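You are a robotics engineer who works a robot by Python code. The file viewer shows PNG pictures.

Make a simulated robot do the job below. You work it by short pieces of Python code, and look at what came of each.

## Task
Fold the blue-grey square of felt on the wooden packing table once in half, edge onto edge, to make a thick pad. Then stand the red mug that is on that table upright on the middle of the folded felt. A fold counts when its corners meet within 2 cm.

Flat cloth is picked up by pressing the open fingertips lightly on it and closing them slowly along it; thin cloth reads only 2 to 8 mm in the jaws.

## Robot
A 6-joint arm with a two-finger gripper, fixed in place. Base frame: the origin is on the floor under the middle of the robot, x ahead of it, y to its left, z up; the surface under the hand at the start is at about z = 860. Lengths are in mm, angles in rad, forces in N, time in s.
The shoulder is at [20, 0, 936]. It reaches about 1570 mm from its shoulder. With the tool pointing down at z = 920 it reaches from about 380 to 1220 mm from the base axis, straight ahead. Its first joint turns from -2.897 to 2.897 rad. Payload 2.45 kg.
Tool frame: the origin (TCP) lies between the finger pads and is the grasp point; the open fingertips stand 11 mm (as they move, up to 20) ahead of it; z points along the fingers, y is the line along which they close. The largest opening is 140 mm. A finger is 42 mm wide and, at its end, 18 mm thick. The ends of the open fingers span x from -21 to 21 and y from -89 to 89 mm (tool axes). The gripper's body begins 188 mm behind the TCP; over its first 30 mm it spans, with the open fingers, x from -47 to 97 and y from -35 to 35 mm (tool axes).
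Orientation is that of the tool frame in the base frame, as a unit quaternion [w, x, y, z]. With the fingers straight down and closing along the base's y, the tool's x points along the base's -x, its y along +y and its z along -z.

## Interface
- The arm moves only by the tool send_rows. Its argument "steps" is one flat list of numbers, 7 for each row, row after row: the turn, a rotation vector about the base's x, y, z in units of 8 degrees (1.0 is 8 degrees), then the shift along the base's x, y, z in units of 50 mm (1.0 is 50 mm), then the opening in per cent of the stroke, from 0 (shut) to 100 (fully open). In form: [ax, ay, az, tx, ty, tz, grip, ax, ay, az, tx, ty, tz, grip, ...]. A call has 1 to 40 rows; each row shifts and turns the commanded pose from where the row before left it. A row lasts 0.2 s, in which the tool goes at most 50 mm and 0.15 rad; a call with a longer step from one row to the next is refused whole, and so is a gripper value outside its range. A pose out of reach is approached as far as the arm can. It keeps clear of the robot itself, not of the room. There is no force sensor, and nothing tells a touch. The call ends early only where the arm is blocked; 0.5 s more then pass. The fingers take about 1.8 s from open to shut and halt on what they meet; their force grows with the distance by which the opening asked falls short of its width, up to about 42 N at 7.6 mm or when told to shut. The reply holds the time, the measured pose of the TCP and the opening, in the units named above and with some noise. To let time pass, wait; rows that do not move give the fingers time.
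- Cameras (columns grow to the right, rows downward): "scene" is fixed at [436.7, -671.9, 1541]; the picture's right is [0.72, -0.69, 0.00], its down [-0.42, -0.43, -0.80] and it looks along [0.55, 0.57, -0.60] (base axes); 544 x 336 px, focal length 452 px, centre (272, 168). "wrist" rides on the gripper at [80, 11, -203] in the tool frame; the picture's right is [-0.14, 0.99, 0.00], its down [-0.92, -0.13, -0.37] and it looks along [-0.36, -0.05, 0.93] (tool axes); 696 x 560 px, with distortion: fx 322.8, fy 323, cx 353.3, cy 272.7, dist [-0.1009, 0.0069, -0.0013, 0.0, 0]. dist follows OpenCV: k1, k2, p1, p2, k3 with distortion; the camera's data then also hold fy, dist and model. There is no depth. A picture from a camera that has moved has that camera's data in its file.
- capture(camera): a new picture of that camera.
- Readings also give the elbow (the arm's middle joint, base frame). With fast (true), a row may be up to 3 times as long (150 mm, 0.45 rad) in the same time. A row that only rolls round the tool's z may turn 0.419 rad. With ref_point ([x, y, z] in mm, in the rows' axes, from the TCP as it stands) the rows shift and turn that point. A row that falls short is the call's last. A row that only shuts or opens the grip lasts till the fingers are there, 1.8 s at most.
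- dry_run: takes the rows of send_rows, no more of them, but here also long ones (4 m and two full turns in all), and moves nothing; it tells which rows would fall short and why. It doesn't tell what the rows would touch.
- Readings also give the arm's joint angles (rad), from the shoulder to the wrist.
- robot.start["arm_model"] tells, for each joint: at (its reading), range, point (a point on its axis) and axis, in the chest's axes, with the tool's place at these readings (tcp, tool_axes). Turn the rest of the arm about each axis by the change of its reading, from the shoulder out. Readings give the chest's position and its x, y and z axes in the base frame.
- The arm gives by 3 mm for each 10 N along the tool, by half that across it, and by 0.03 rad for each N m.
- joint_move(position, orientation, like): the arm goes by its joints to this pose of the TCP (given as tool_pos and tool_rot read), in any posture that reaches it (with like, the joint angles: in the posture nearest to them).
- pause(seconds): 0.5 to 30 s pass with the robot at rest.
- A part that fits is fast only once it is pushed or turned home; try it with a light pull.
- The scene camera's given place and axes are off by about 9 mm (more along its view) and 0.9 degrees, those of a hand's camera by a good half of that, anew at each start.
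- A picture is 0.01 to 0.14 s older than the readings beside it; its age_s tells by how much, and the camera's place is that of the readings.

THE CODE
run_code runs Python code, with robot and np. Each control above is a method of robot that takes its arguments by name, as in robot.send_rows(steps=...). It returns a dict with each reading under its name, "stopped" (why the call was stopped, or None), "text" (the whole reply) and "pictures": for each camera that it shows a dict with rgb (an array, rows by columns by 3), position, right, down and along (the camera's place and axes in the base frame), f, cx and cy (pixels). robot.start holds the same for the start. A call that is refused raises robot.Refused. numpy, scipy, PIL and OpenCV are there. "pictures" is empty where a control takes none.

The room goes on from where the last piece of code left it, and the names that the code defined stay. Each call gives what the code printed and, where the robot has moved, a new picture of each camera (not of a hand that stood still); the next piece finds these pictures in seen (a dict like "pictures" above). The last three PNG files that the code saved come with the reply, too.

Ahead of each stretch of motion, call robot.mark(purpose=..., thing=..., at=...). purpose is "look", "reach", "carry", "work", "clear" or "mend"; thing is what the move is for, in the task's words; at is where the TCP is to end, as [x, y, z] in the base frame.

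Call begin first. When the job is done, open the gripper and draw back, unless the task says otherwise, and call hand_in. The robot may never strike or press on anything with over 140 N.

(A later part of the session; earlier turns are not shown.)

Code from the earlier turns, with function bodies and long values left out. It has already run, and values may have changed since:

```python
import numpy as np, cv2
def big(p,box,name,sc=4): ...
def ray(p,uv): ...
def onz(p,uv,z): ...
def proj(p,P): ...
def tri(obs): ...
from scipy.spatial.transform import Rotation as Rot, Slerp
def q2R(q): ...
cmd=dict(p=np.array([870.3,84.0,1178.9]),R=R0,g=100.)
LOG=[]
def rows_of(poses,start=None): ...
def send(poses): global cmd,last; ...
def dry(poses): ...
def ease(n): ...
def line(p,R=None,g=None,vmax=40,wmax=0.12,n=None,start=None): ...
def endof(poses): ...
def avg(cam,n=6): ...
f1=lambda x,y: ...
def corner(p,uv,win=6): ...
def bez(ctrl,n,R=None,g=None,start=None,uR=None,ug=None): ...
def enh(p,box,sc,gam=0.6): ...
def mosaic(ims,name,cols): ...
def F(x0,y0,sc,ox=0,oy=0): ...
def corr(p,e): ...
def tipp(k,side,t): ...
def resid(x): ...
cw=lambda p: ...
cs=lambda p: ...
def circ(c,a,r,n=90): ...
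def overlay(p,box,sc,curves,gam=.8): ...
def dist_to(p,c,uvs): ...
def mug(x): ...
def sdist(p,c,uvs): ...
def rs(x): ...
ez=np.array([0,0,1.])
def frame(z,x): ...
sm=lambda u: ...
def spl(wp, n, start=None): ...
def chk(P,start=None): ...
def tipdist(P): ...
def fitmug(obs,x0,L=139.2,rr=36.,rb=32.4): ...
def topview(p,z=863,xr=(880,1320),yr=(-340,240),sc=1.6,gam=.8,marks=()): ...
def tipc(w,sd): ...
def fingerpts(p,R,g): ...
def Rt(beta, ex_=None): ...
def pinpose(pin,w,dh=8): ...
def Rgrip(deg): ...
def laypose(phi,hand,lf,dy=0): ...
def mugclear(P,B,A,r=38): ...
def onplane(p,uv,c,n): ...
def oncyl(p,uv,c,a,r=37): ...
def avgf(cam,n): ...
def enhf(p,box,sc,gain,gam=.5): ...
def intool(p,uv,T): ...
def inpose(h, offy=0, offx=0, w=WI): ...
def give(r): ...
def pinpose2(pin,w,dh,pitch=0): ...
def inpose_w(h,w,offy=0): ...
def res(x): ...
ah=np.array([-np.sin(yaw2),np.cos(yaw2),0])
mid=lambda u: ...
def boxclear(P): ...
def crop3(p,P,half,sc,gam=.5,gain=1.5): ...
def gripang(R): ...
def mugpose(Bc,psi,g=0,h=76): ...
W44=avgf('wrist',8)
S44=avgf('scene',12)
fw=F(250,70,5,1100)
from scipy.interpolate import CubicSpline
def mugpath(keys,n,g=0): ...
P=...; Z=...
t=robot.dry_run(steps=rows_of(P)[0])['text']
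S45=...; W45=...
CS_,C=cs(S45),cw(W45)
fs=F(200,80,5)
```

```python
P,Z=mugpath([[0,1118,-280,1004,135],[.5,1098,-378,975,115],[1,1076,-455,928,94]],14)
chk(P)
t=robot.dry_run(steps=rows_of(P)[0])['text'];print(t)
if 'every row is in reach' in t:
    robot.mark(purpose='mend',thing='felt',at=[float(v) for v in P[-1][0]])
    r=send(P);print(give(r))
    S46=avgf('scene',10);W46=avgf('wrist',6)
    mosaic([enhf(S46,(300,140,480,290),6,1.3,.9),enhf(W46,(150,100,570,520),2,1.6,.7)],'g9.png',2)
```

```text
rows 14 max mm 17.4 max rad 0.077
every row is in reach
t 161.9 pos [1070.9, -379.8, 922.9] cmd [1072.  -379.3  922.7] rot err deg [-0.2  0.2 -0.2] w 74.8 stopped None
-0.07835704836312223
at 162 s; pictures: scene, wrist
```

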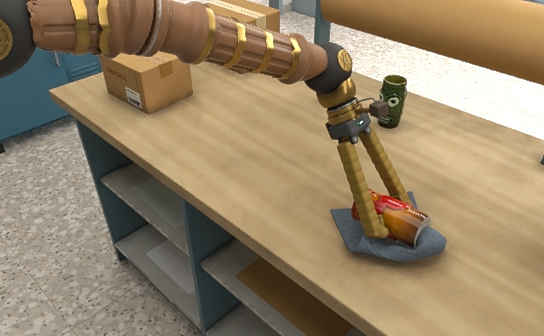

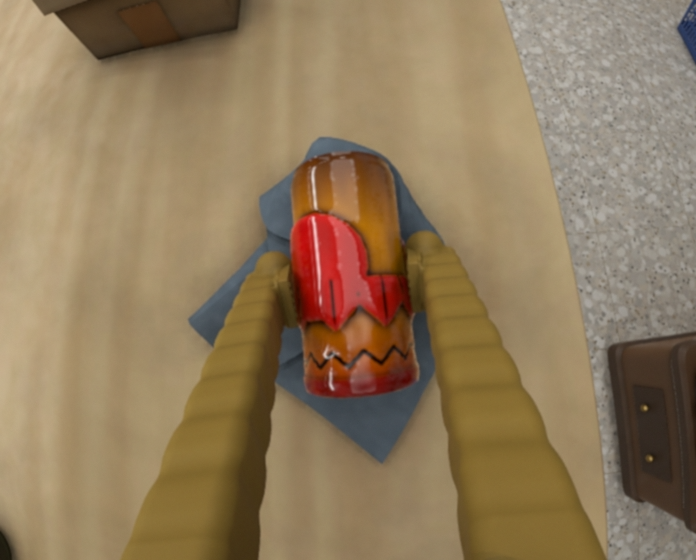

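```python
CS_,C=cs(S46),cw(W46)
mosaic([topview(C,866,(920,1280),(-560,-160),2.4),topview(CS_,866,(920,1280),(-560,-160),2.4)],'g10.png',2)
```

```text
at 162 s; pictures: g10.png
```

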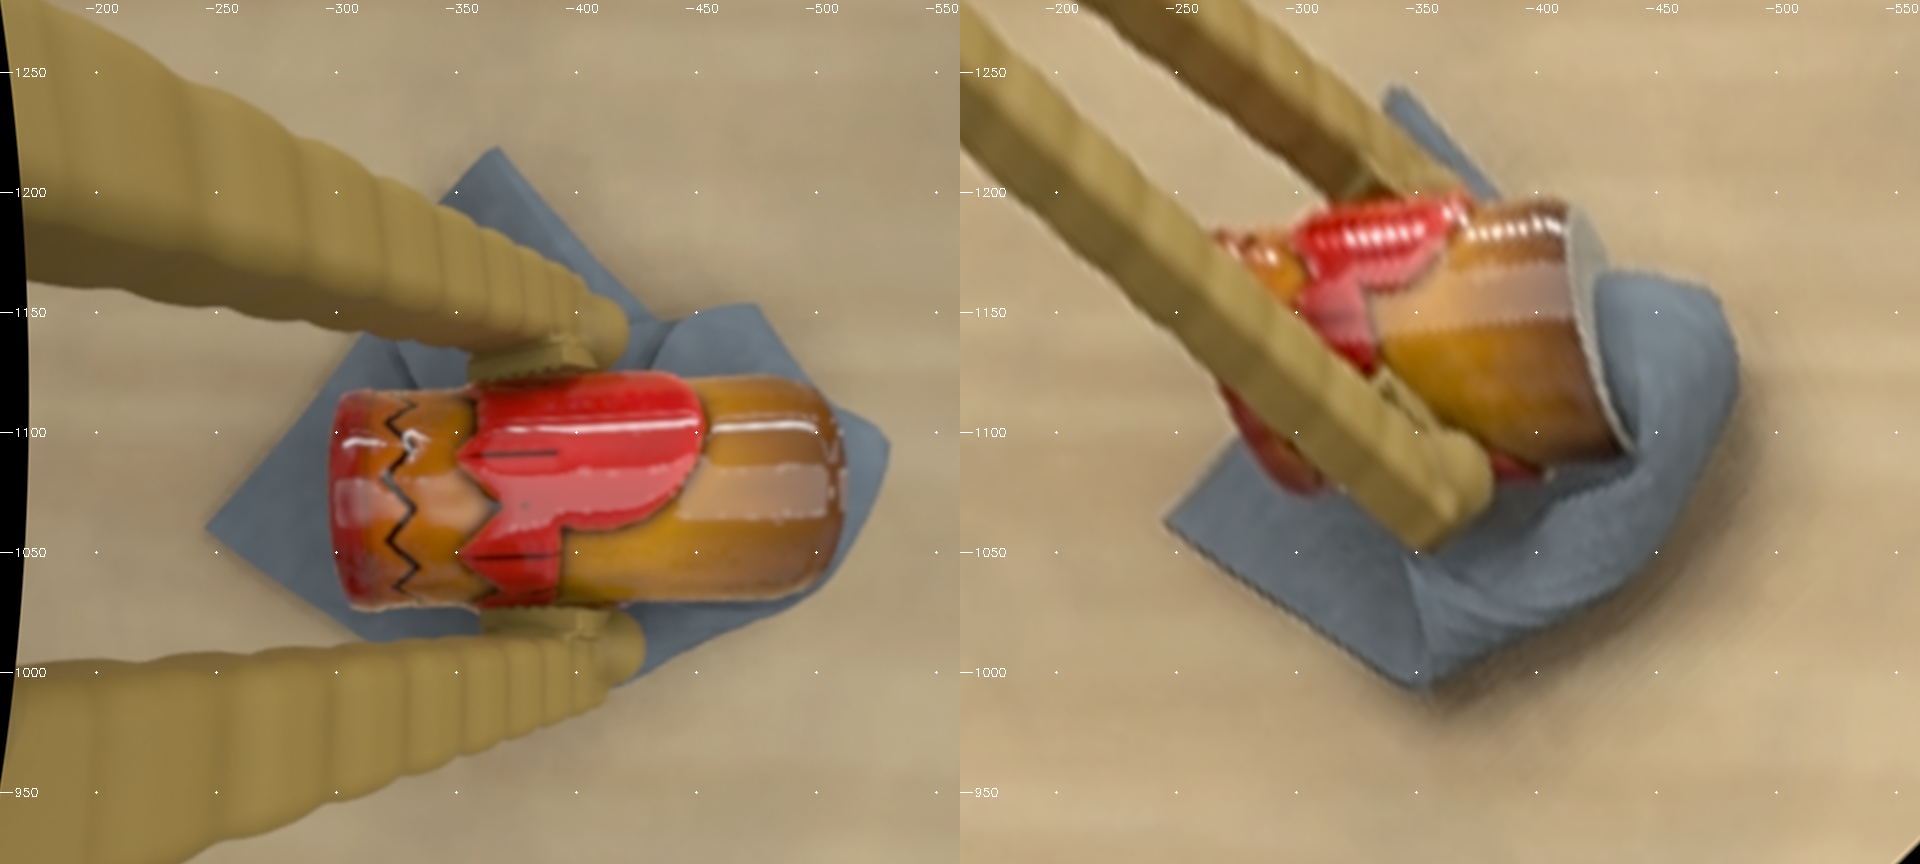

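View /workdir/runs/start0/g9.png

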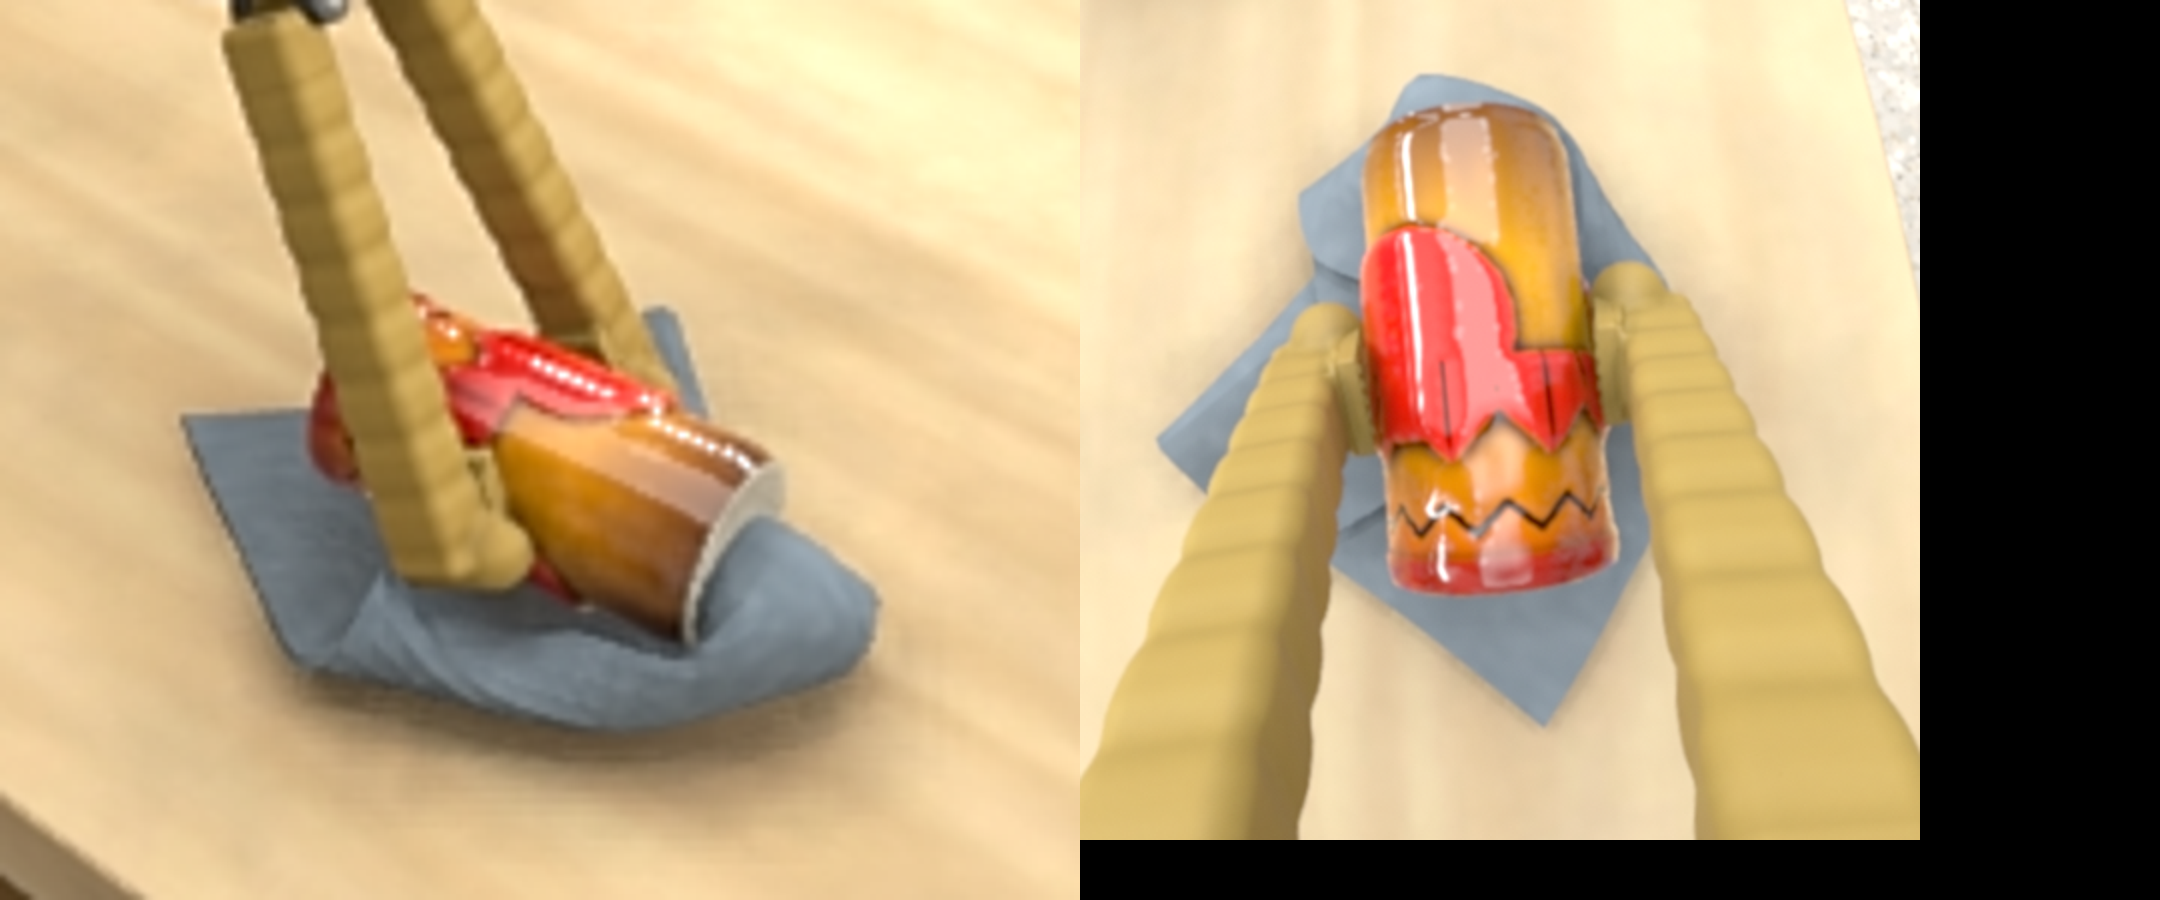

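View /workdir/runs/start0/g10.png

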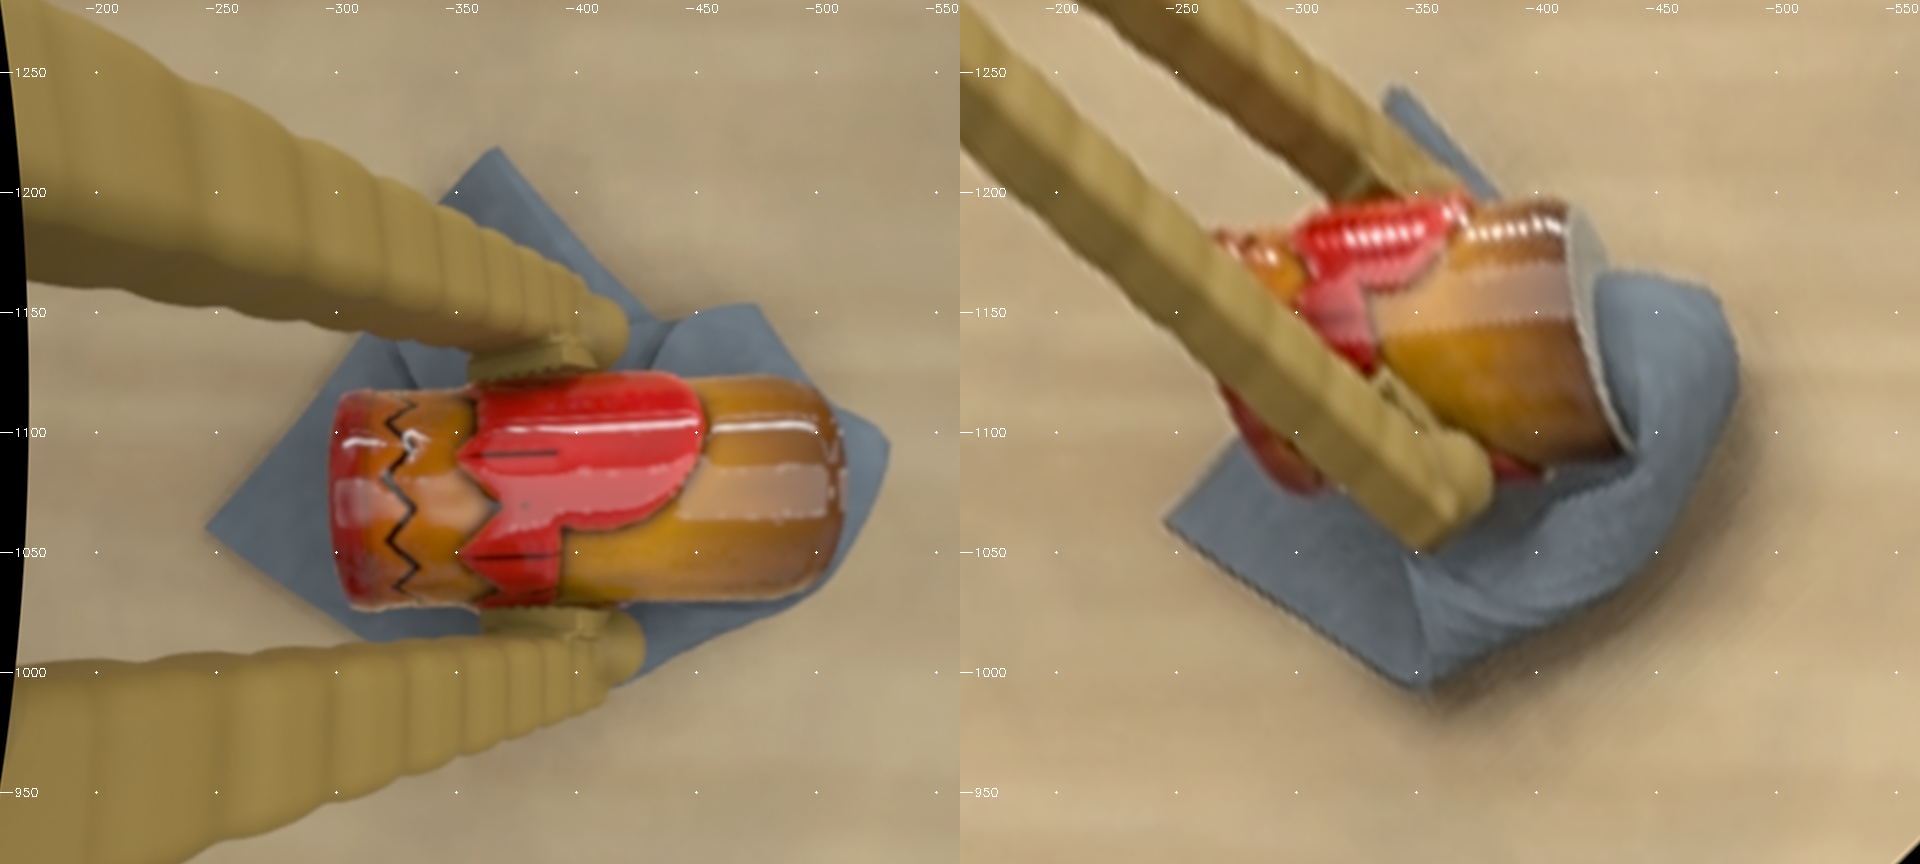

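```python
pe=mugpose((1075,-460,913),92)
P=line(pe[0],pe[1],0,n=5)
robot.mark(purpose='mend',thing='red mug',at=[float(v) for v in pe[0]])
r=send(P);print(give(r),np.array(r['tool_pos'])-cmd['p'])
```

```text
t 163.3 pos [1070.1, -384.2, 909.9] cmd [1071.  -384.2  910.3] rot err deg [-0.1 -0.2 -0.3] w 74.8 stopped None
-0.3834832413218463 [-0.9 -0.  -0.4]
at 163 s; pictures: scene, wrist
```

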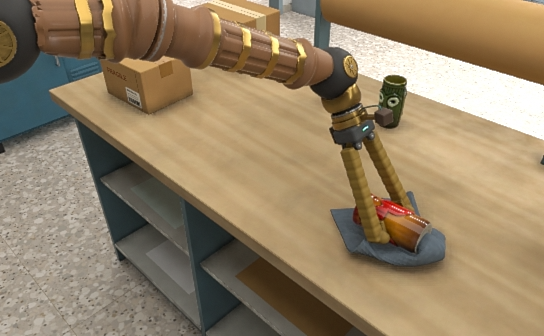

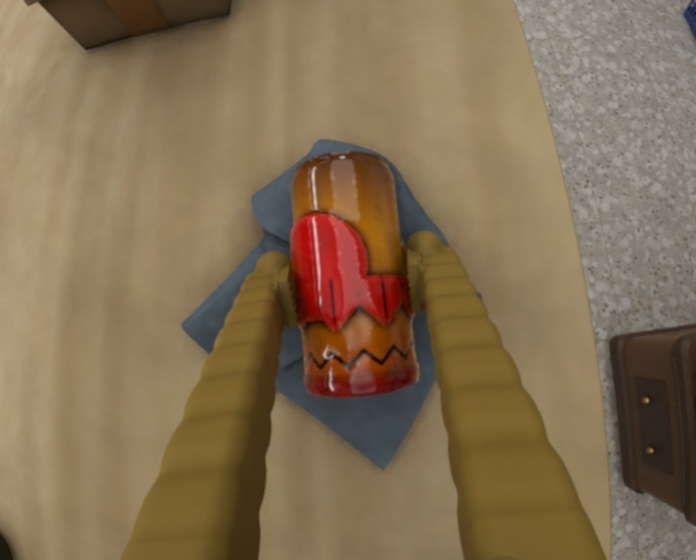

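```python
NR0=onz(cw(seen['wrist']),(385,468),864);print(NR0)
pe=mugpose((1075,-468,905.5),91.5)
r=send(line(pe[0],pe[1],0,n=4));print(give(r),np.array(r['tool_pos'])-cmd['p'])
```

```text
[1058.3 -245.8  864. ]
t 164.5 pos [1071.3, -391.9, 906.3] cmd [1071.  -392.1  903.5] rot err deg [-0.5 -0.2 -0.1] w 74.8 stopped None
2.508481108656177 [0.3 0.2 2.8]
at 165 s; pictures: scene, wrist
```

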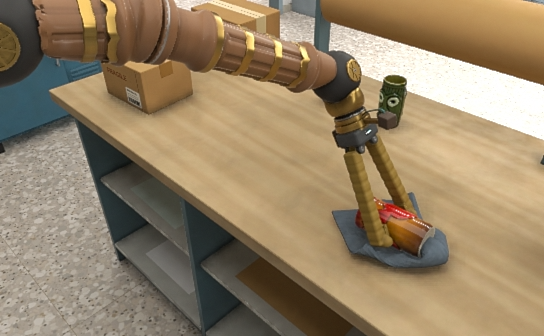

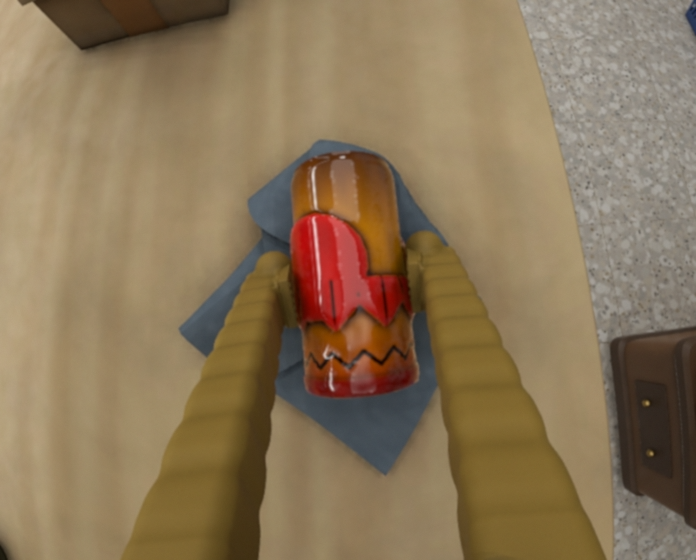

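```python
W47=avgf('wrist',6);S47=avgf('scene',10)
print(onz(cw(W47),(387,474.5),864))
mosaic([enhf(S47,(310,160,470,290),7,1.2,.9),enhf(W47,(160,120,520,500),2,1.5,.7)],'g11.png',2)
```

```text
[1056.2 -251.3  864. ]
at 165 s; pictures: none, as the robot has not moved
```

View /workdir/runs/start0/g11.png

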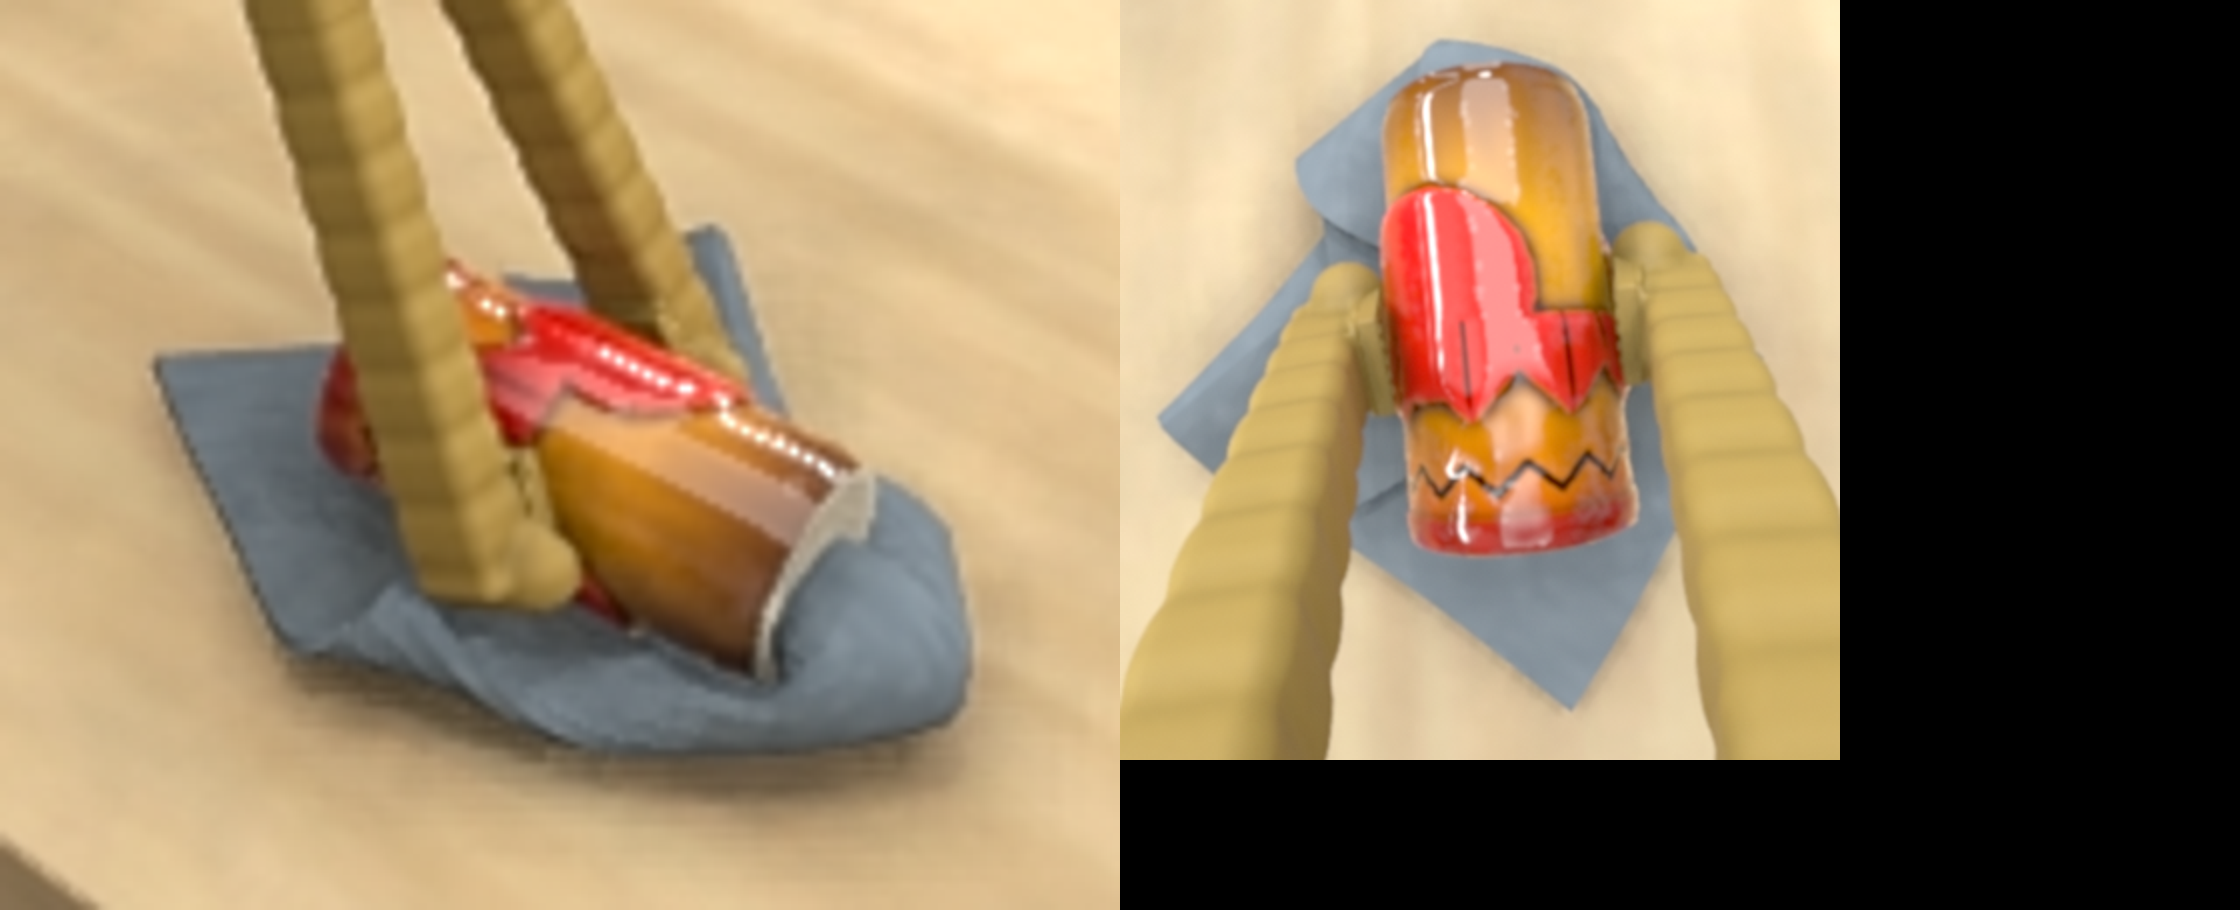

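```python
ey=ah.copy();ex=np.cross(ey,ez)
def pinL(pin,w,dh):
    beta=np.degrees(np.arcsin(dh/(w+20)));R=Rt(-beta)
    return (np.array(pin,float)-R.apply(tipc(w,1)),R,w/1.4)
def tips(r):
    R=q2R(r['tool_rot']);p=np.array(r['tool_pos']);w=r['width']
    return p+R.apply(tipc(w,1)),p+R.apply(tipc(w,-1))
for i in (19,20,21,22,23,40,41,42,43,44): 
    a,b=tips(LOG[i]);print(i,LOG[i]['width'],a.round(1),b.round(1))
Bm=np.array([1075,-468,908.]);Am=np.array([1068,-329,904.5])-Bm;Am/=np.linalg.norm(Am)
pin=np.array([1061,-281,872.5])
pe=pinL(pin+[0,0,7],8,5.5)
c1=dict(p=cmd['p']+[0,0,2],R=cmd['R'],g=75)
Rmid=Slerp([0,1],Rot.concatenate([cmd['R'],pe[1]]))
P=spl([(.25,np.array([1069,-358,972.]),Rmid(.04),72),(.55,np.array([1064,-295,975.]),Rmid(.55),30),(.8,pe[0]+[0,6,36],Rmid(.97),pe[2]),(1,*pe)],24,start=c1)
P=[(c1['p'],c1['R'],75)]+P
chk(P);print(mugclear(P,Bm,Am).round())
print(robot.dry_run(steps=rows_of(P)[0])['text'])
```

```text
19 40.4 [1085.6  101.2  942.8] [1087.2   58.1  900.5]
20 39.6 [1087.7  108.6  914.4] [1089.6   65.8  873. ]
21 59.6 [1087.2  134.2  913.8] [1089.9   66.2  872.4]
22 79.5 [1088.4  157.8  913.2] [1092.7   66.8  873. ]
23 97.3 [1086.6  177.   912.2] [1091.6   67.1  871.6]
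40 56.8 [1087.7  182.4  884.3] [1113.7  110.6  876.6]
41 55.5 [1087.4  181.9  893.2] [1112.8  113.9  872.2]
42 88.6 [1075.7  211.2  892.5] [1112.9  111.1  872.9]
43 109.3 [1071.3  229.3  892.1] [1115.1  109.1  873.6]
44 105.1 [1068.4  228.7  893.5] [1111.1  112.9  873. ]
rows 25 max mm 17.5 max rad 0.144
[13. 13. 13. 16. 22. 29. 32. 30. 26. 25. 28. 25. 23. 22. 19. 13.  7.  7.
 11. 11. 11. 10.  9.  7.  7.]
every row is in reach
at 165 s; pictures: scene, wrist
```

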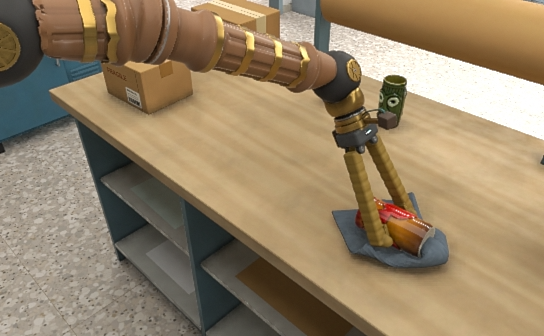

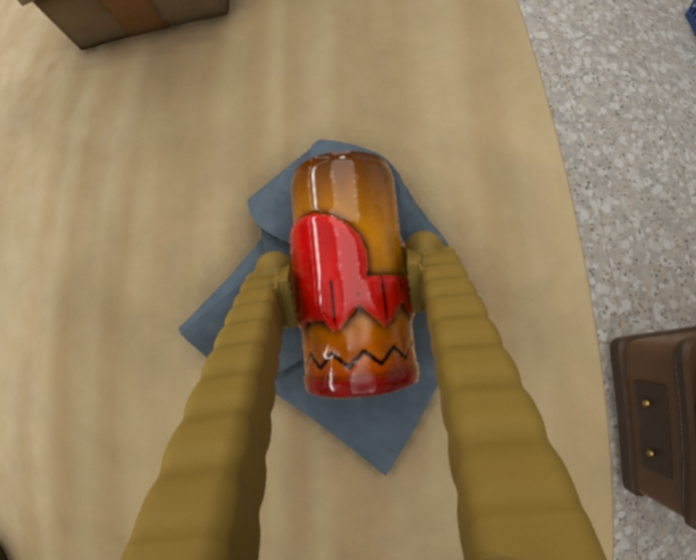

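```python
robot.mark(purpose='mend',thing='felt',at=[float(v) for v in pe[0]])
r=send([(cmd['p'],cmd['R'],78)])
W48=avgf('wrist',6);S48=avgf('scene',10)
mosaic([enhf(S48,(310,160,470,290),7,1.2,.9),enhf(W48,(160,120,520,500),2,1.5,.7)],'g12.png',2)
```

```text
t 165.5 pos [1070.7, -392.3, 903.6] cmd [1071.  -392.1  903.5] rot err deg [-0.3  0.1 -0.1] w 108.9 stopped None
at 166 s; pictures: scene, wrist
```

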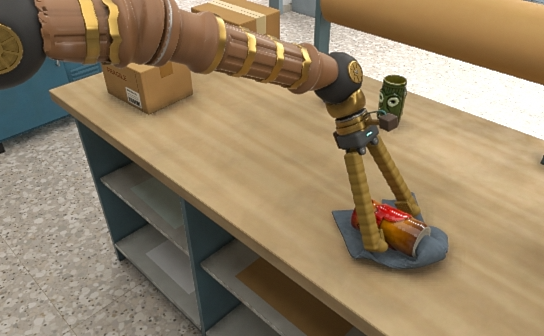

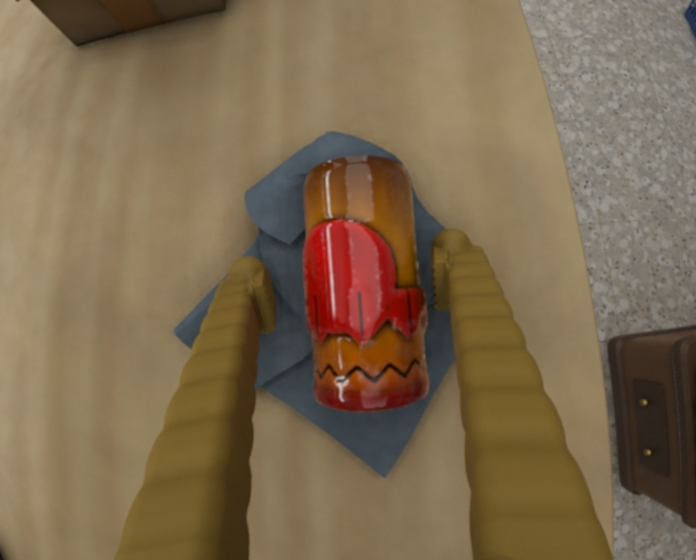

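```python
C,CS_=cw(W48),cs(S48)
def mugcurves(B,A): return [circ(B,A,32.4),circ(B+139*A,A,36),circ(B+70*A,A,39)]
rimw=[(316,399),(330,407),(350,411),(375,411),(400,407),(420,400),(428,392)]
basew=[(308,172),(320,162),(340,157),(365,155),(390,159),(405,167)]
fs=F(310,160,7)
Bm,Am=fitmug([(C,'rim',rimw,1),(C,'base',basew,1),(CS_,'base',[(413,252),(415,243),(421,234),(428,228)],1),(CS_,'rim',[(352,216),(353,209),(355,222)],.5)],[1066,-466,908,-0.05,1,0])
print(Bm+139*Am)
mosaic([overlay(CS_,(310,160,470,290),7,mugcurves(Bm,Am)),overlay(C,(200,110,500,500),3,mugcurves(Bm,Am))],'g13.png',2)
print(onz(C,(386,477),864))
```

```text
base [1063.3 -459.2  913.8] axis [0.0, 0.995, -0.096] elev -5.5 rin 31.5 [-0.  -0.6 -0.4  0.5  0.7  0.5  0.4 -0.7 -0.2  1.  -0.  -0.4 -1.1  1.
 -1.6 -0.9 -1.7 -0.2 -0.8  0.1 -2.8  0. ]
[1063.4 -320.9  900.4]
[1058.2 -250.   864. ]
at 166 s; pictures: none, as the robot has not moved
```

View /workdir/runs/start0/g13.png

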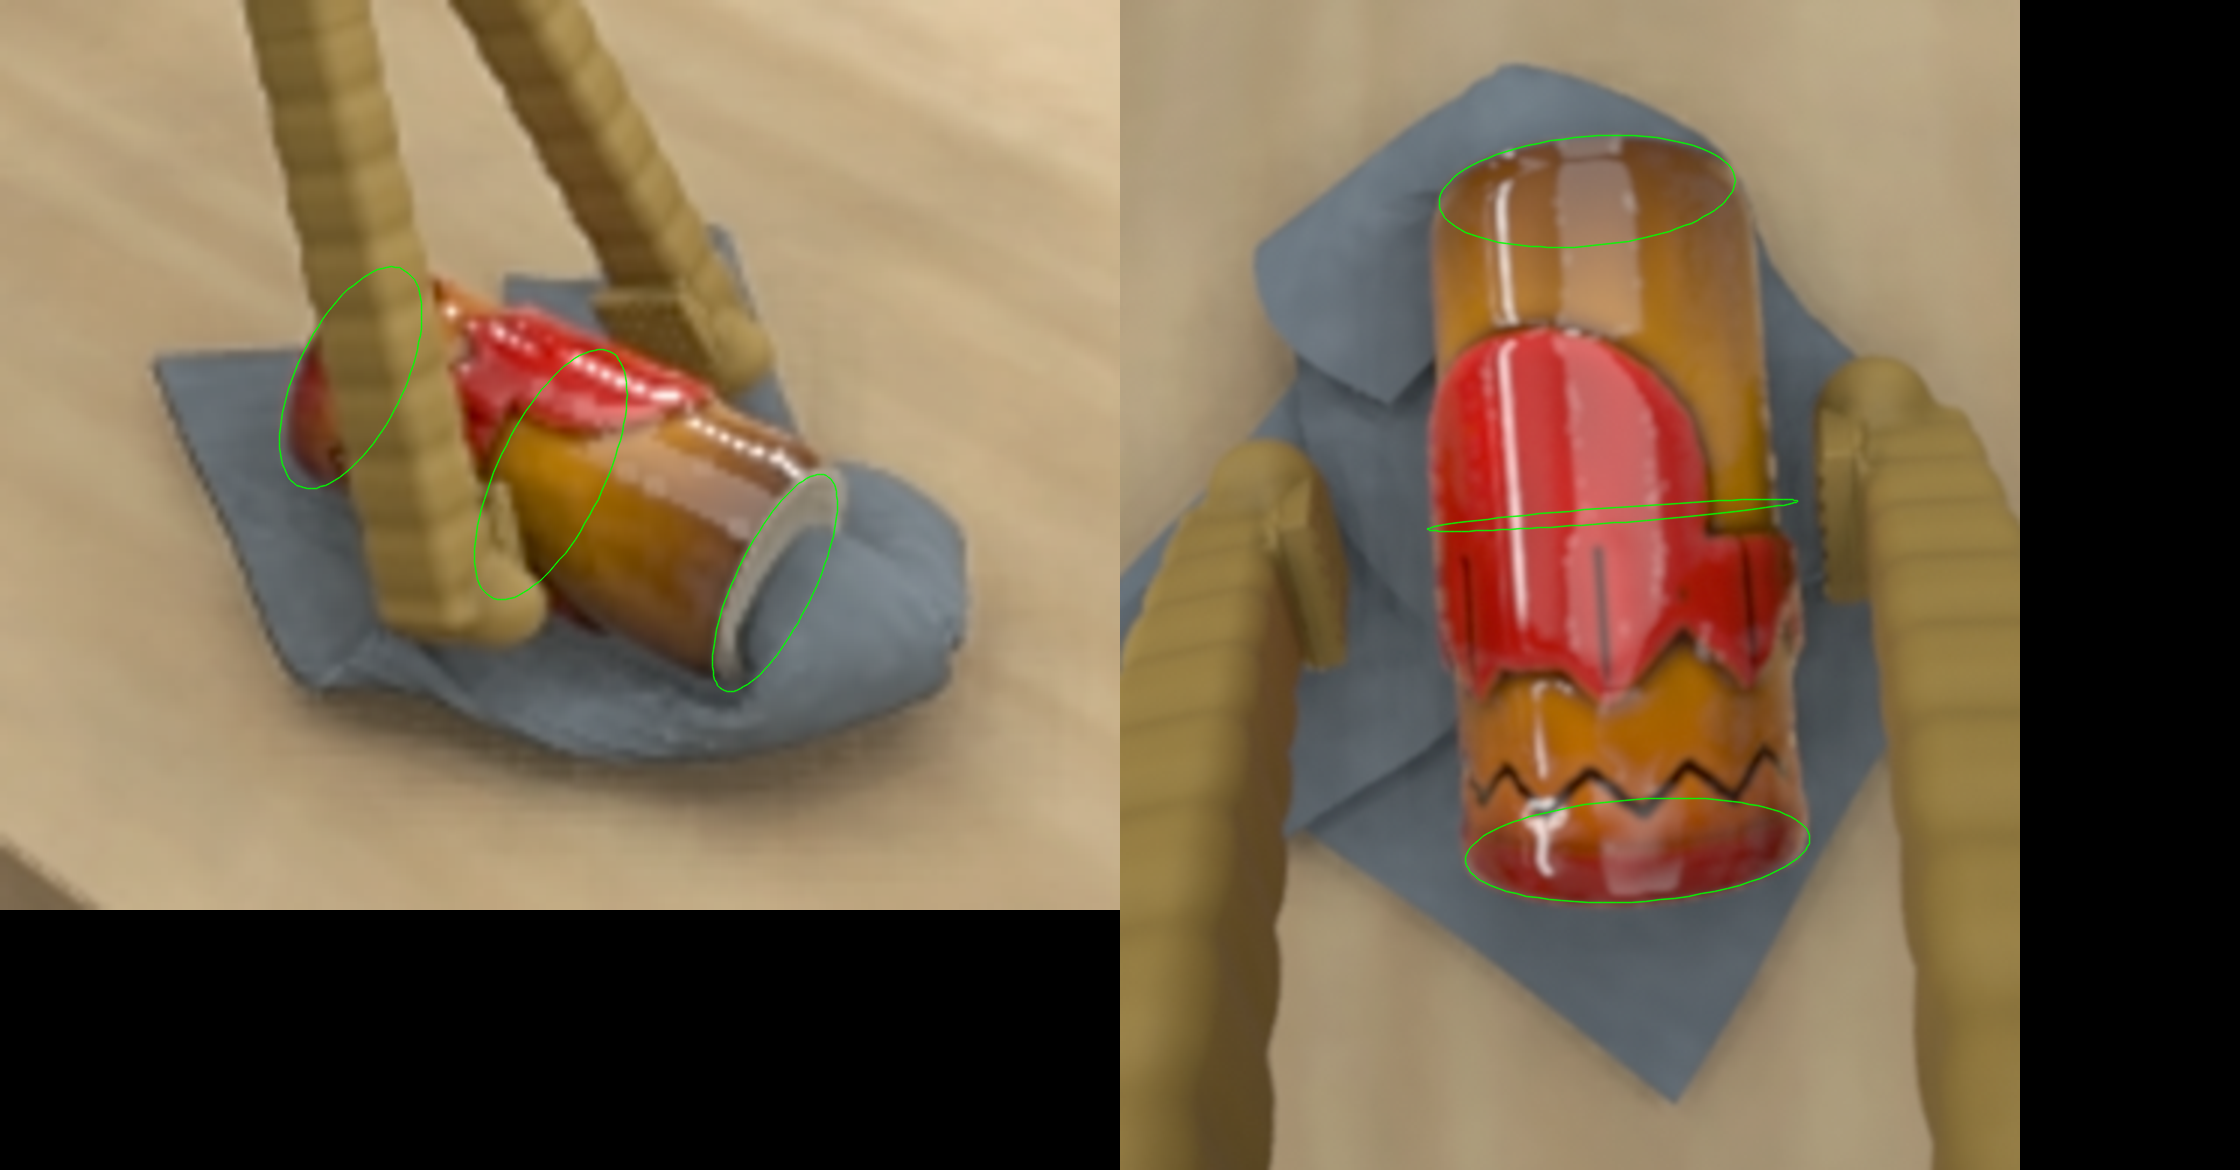

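```python
ey=np.array([-0.01,1,0]);ey/=np.linalg.norm(ey);ex=np.cross(ey,ez)
pin=np.array([1061.5,-281,872.5])
pe=pinL(pin+[0,0,6],4,5.5)
Rmid=Slerp([0,1],Rot.concatenate([cmd['R'],pe[1]]))
P=spl([(.25,np.array([1065,-355,974.]),Rmid(.04),75),(.55,np.array([1063,-285,978.]),Rmid(.54),28),(.8,pe[0]+[0,12,36],Rmid(.96),pe[2]),(1,*pe)],24)
chk(P);print(mugclear(P,Bm,Am).round())
t=robot.dry_run(steps=rows_of(P)[0])['text'];print(t)
if 'every row is in reach' in t and mugclear(P,Bm,Am).min()>2:
    r=send(P);print(tips(r))
    W49=avgf('wrist',6);S49=avgf('scene',10)
    mosaic([enhf(S49,(310,160,470,290),7,1.2,.9),enhf(W49,(60,100,520,460),2,1.5,.7)],'g14.png',2)
```

```text
rows 24 max mm 18.6 max rad 0.144
[ 8.  9. 14. 22. 31. 35. 34. 31. 28. 30. 33. 31. 30. 27. 19. 11.  7.  9.
 11. 10.  8.  6.  3.  2.]
every row is in reach
t 170.8 pos [1062.5, -291.2, 891.3] cmd [1061.6 -290.2  891.7] rot err deg [ 0.   0.2 -0.1] w 4.0 stopped None
(array([1062.4, -282. ,  878.1]), array([1062.6, -305.3,  883.6]))
at 171 s; pictures: scene, wrist
```

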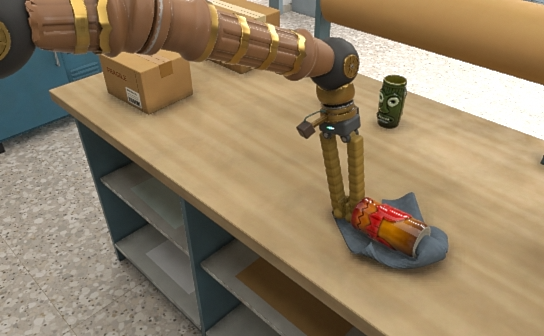

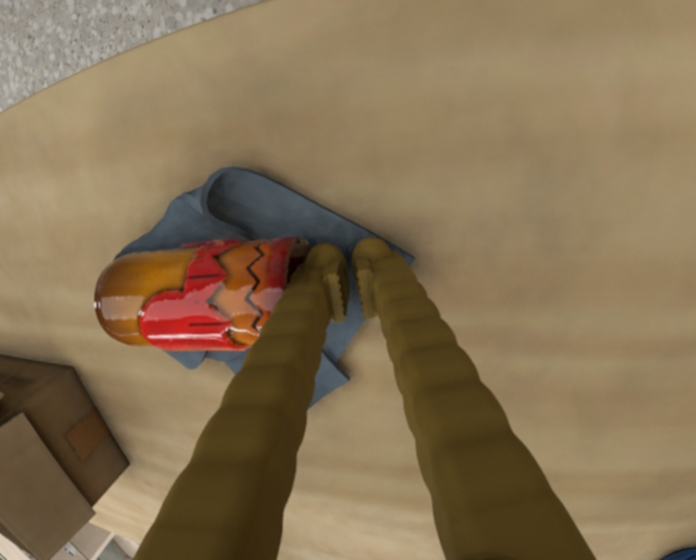

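```python
def pinF(pin,w,dh,N,kr=0.03):
    p,R,g=pinL(pin,w,dh)
    M=np.cross((np.array(pin)-p)/1000,N*ez)
    return (p-0.3*N*ez,Rot.from_rotvec(-kr*M)*R,g)
def spread(w0,w1,dh,N,step=4.5,kr=0.03):
    n=int(round((w1-w0)/step));ws=np.linspace(w0,w1,n+1);P=[]
    for k in range(n+1):
        p,R,g=pinF(pin,ws[k],dh,N,kr);P.append((p,R,ws[min(k+1,n)]/1.4))
    return P
pe=pinF(pin,4,5.5,30)
P=line(*pe,n=5)+spread(4,49,5.5,30)
chk(P)
r=send(P);print(tips(r),give(r))
def look(tag,boxs=(310,150,510,300),boxw=(0,100,520,460)):
    W=avgf('wrist',5);S=avgf('scene',8)
    mosaic([enhf(S,boxs,5,1.2,.9),enhf(W,boxw,2,1.5,.7)],tag+'.png',2);return W,S
W50,S50=look('h1')
```

```text
rows 16 max mm 4.6 max rad 0.035
t 174.5 pos [1060.8, -313.5, 885.0] cmd [1061.8 -314.5  876.8] rot err deg [ 0.7 -0.2  0. ] w 49.1 stopped None
(array([1060.5, -280.2,  871.1]), array([1061.2, -348.9,  877.8])) 8.259428262200787
at 175 s; pictures: scene, wrist
```

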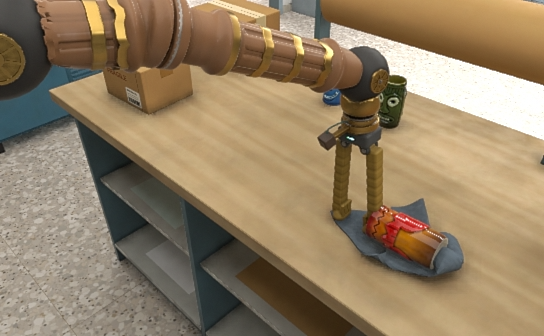

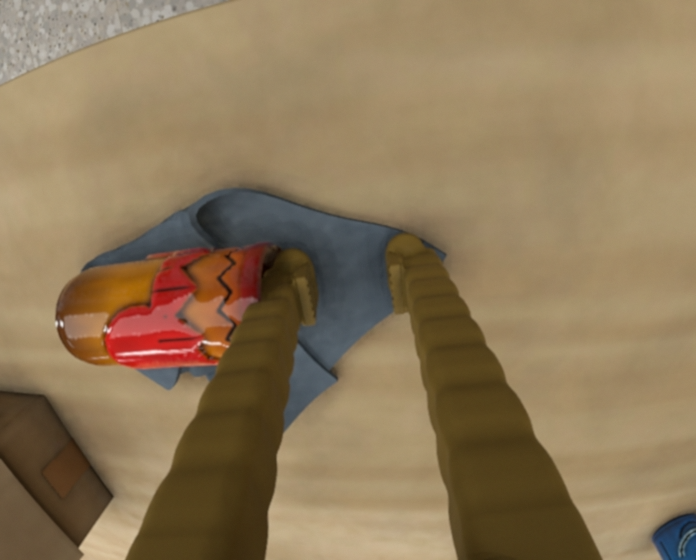

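View /workdir/runs/start0/h1.png

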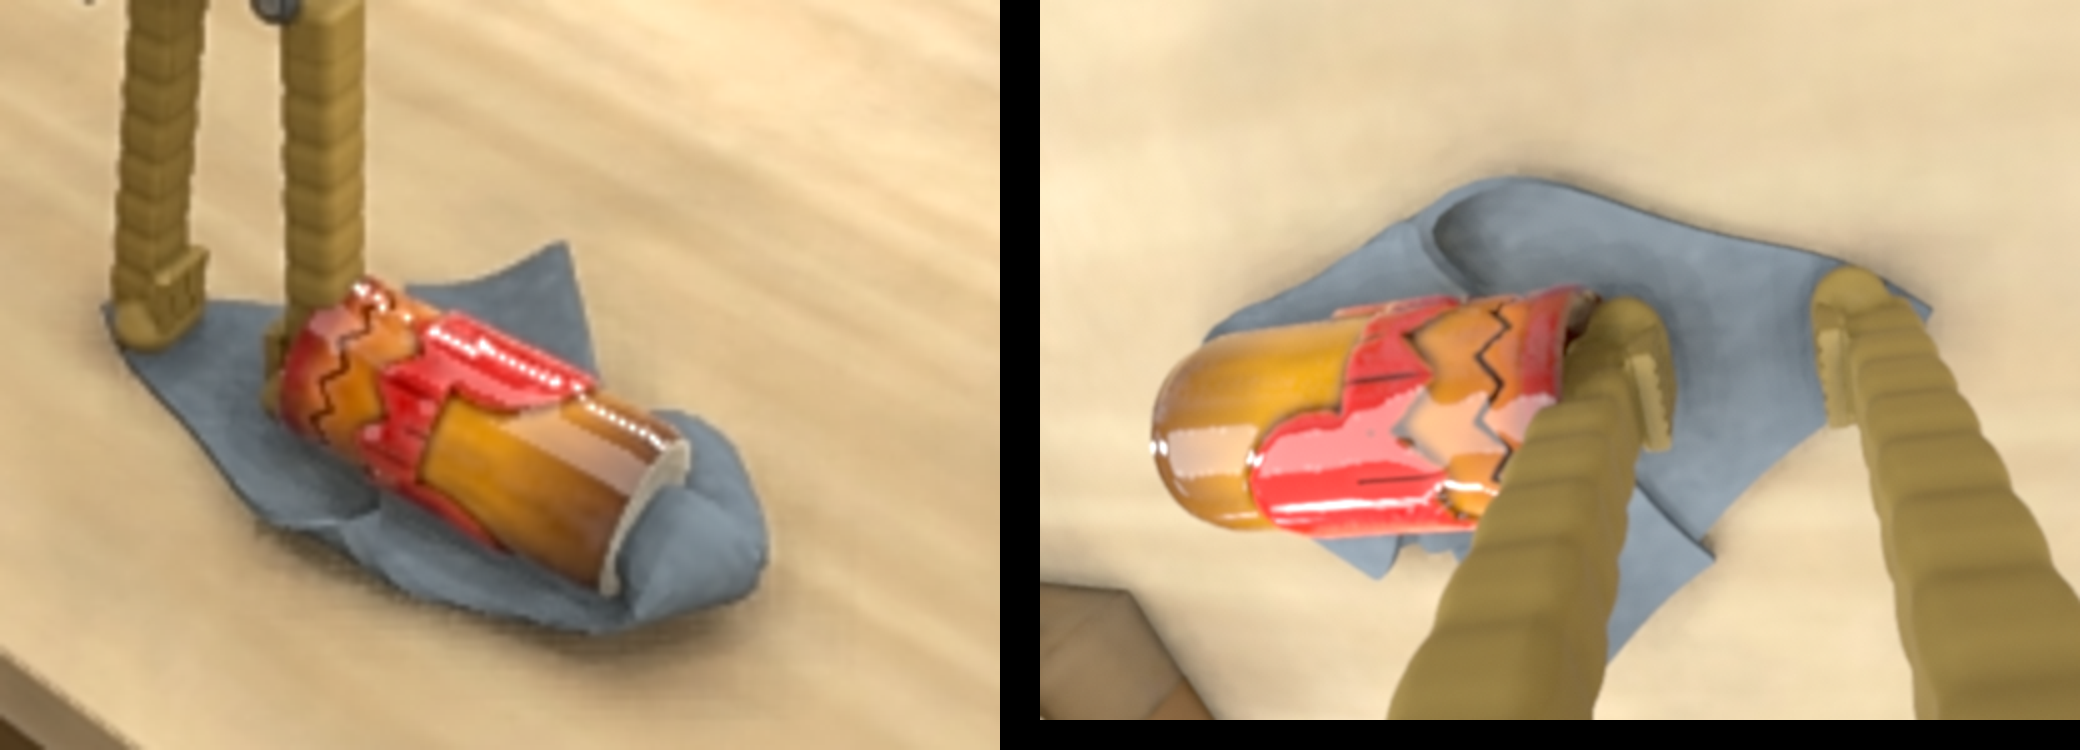

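View /workdir/runs/start0/g14.png

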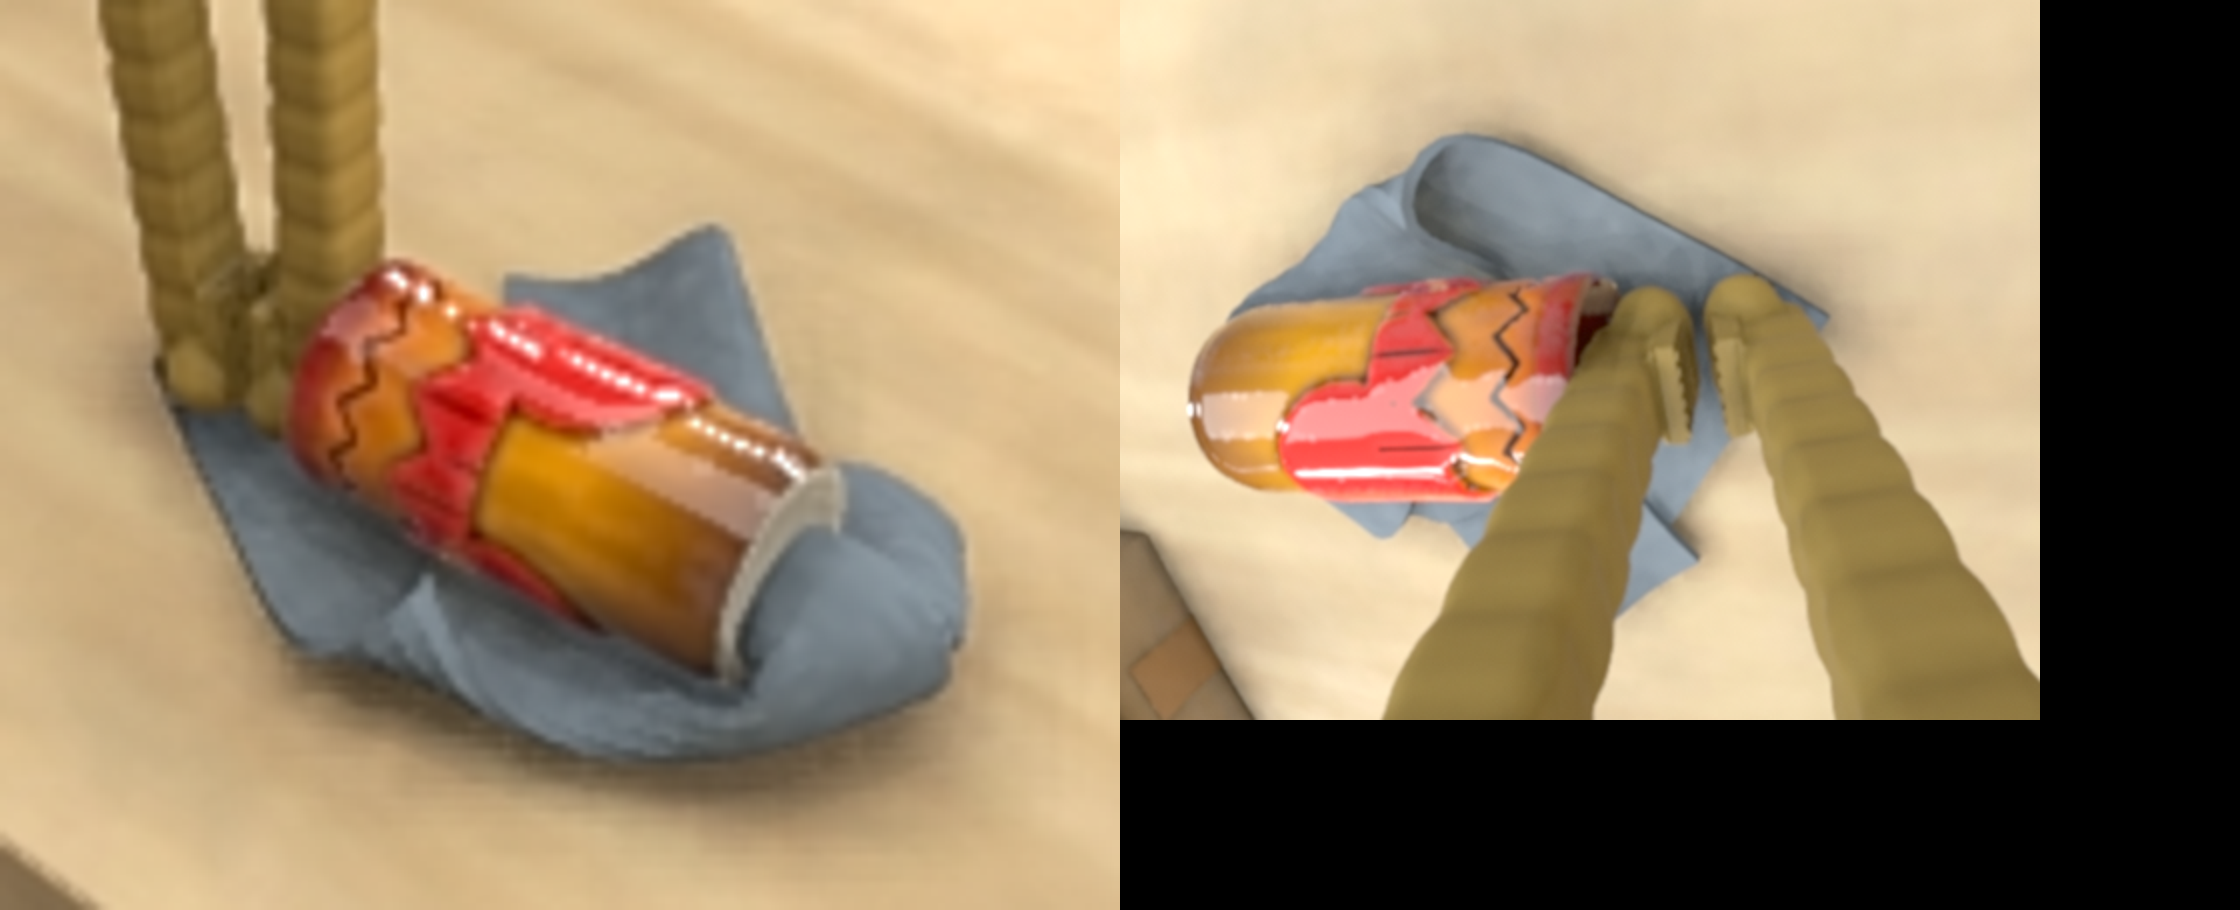

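```python
pin=np.array([1061.0,-281,871.8])
P=spread(49,99,5.5,30,step=5,kr=0.025)
r=send(P);print(tips(r),give(r))
W51,S51=look('h2')
```

```text
t 177.0 pos [1060.3, -337.4, 882.7] cmd [1061.6 -340.1  872.8] rot err deg [ 1.2 -0.3 -0.2] w 95.5 stopped None
(array([1060. , -280.3,  871.1]), array([1060.7, -395.5,  879.1])) 10.079825623813155
at 177 s; pictures: scene, wrist
```

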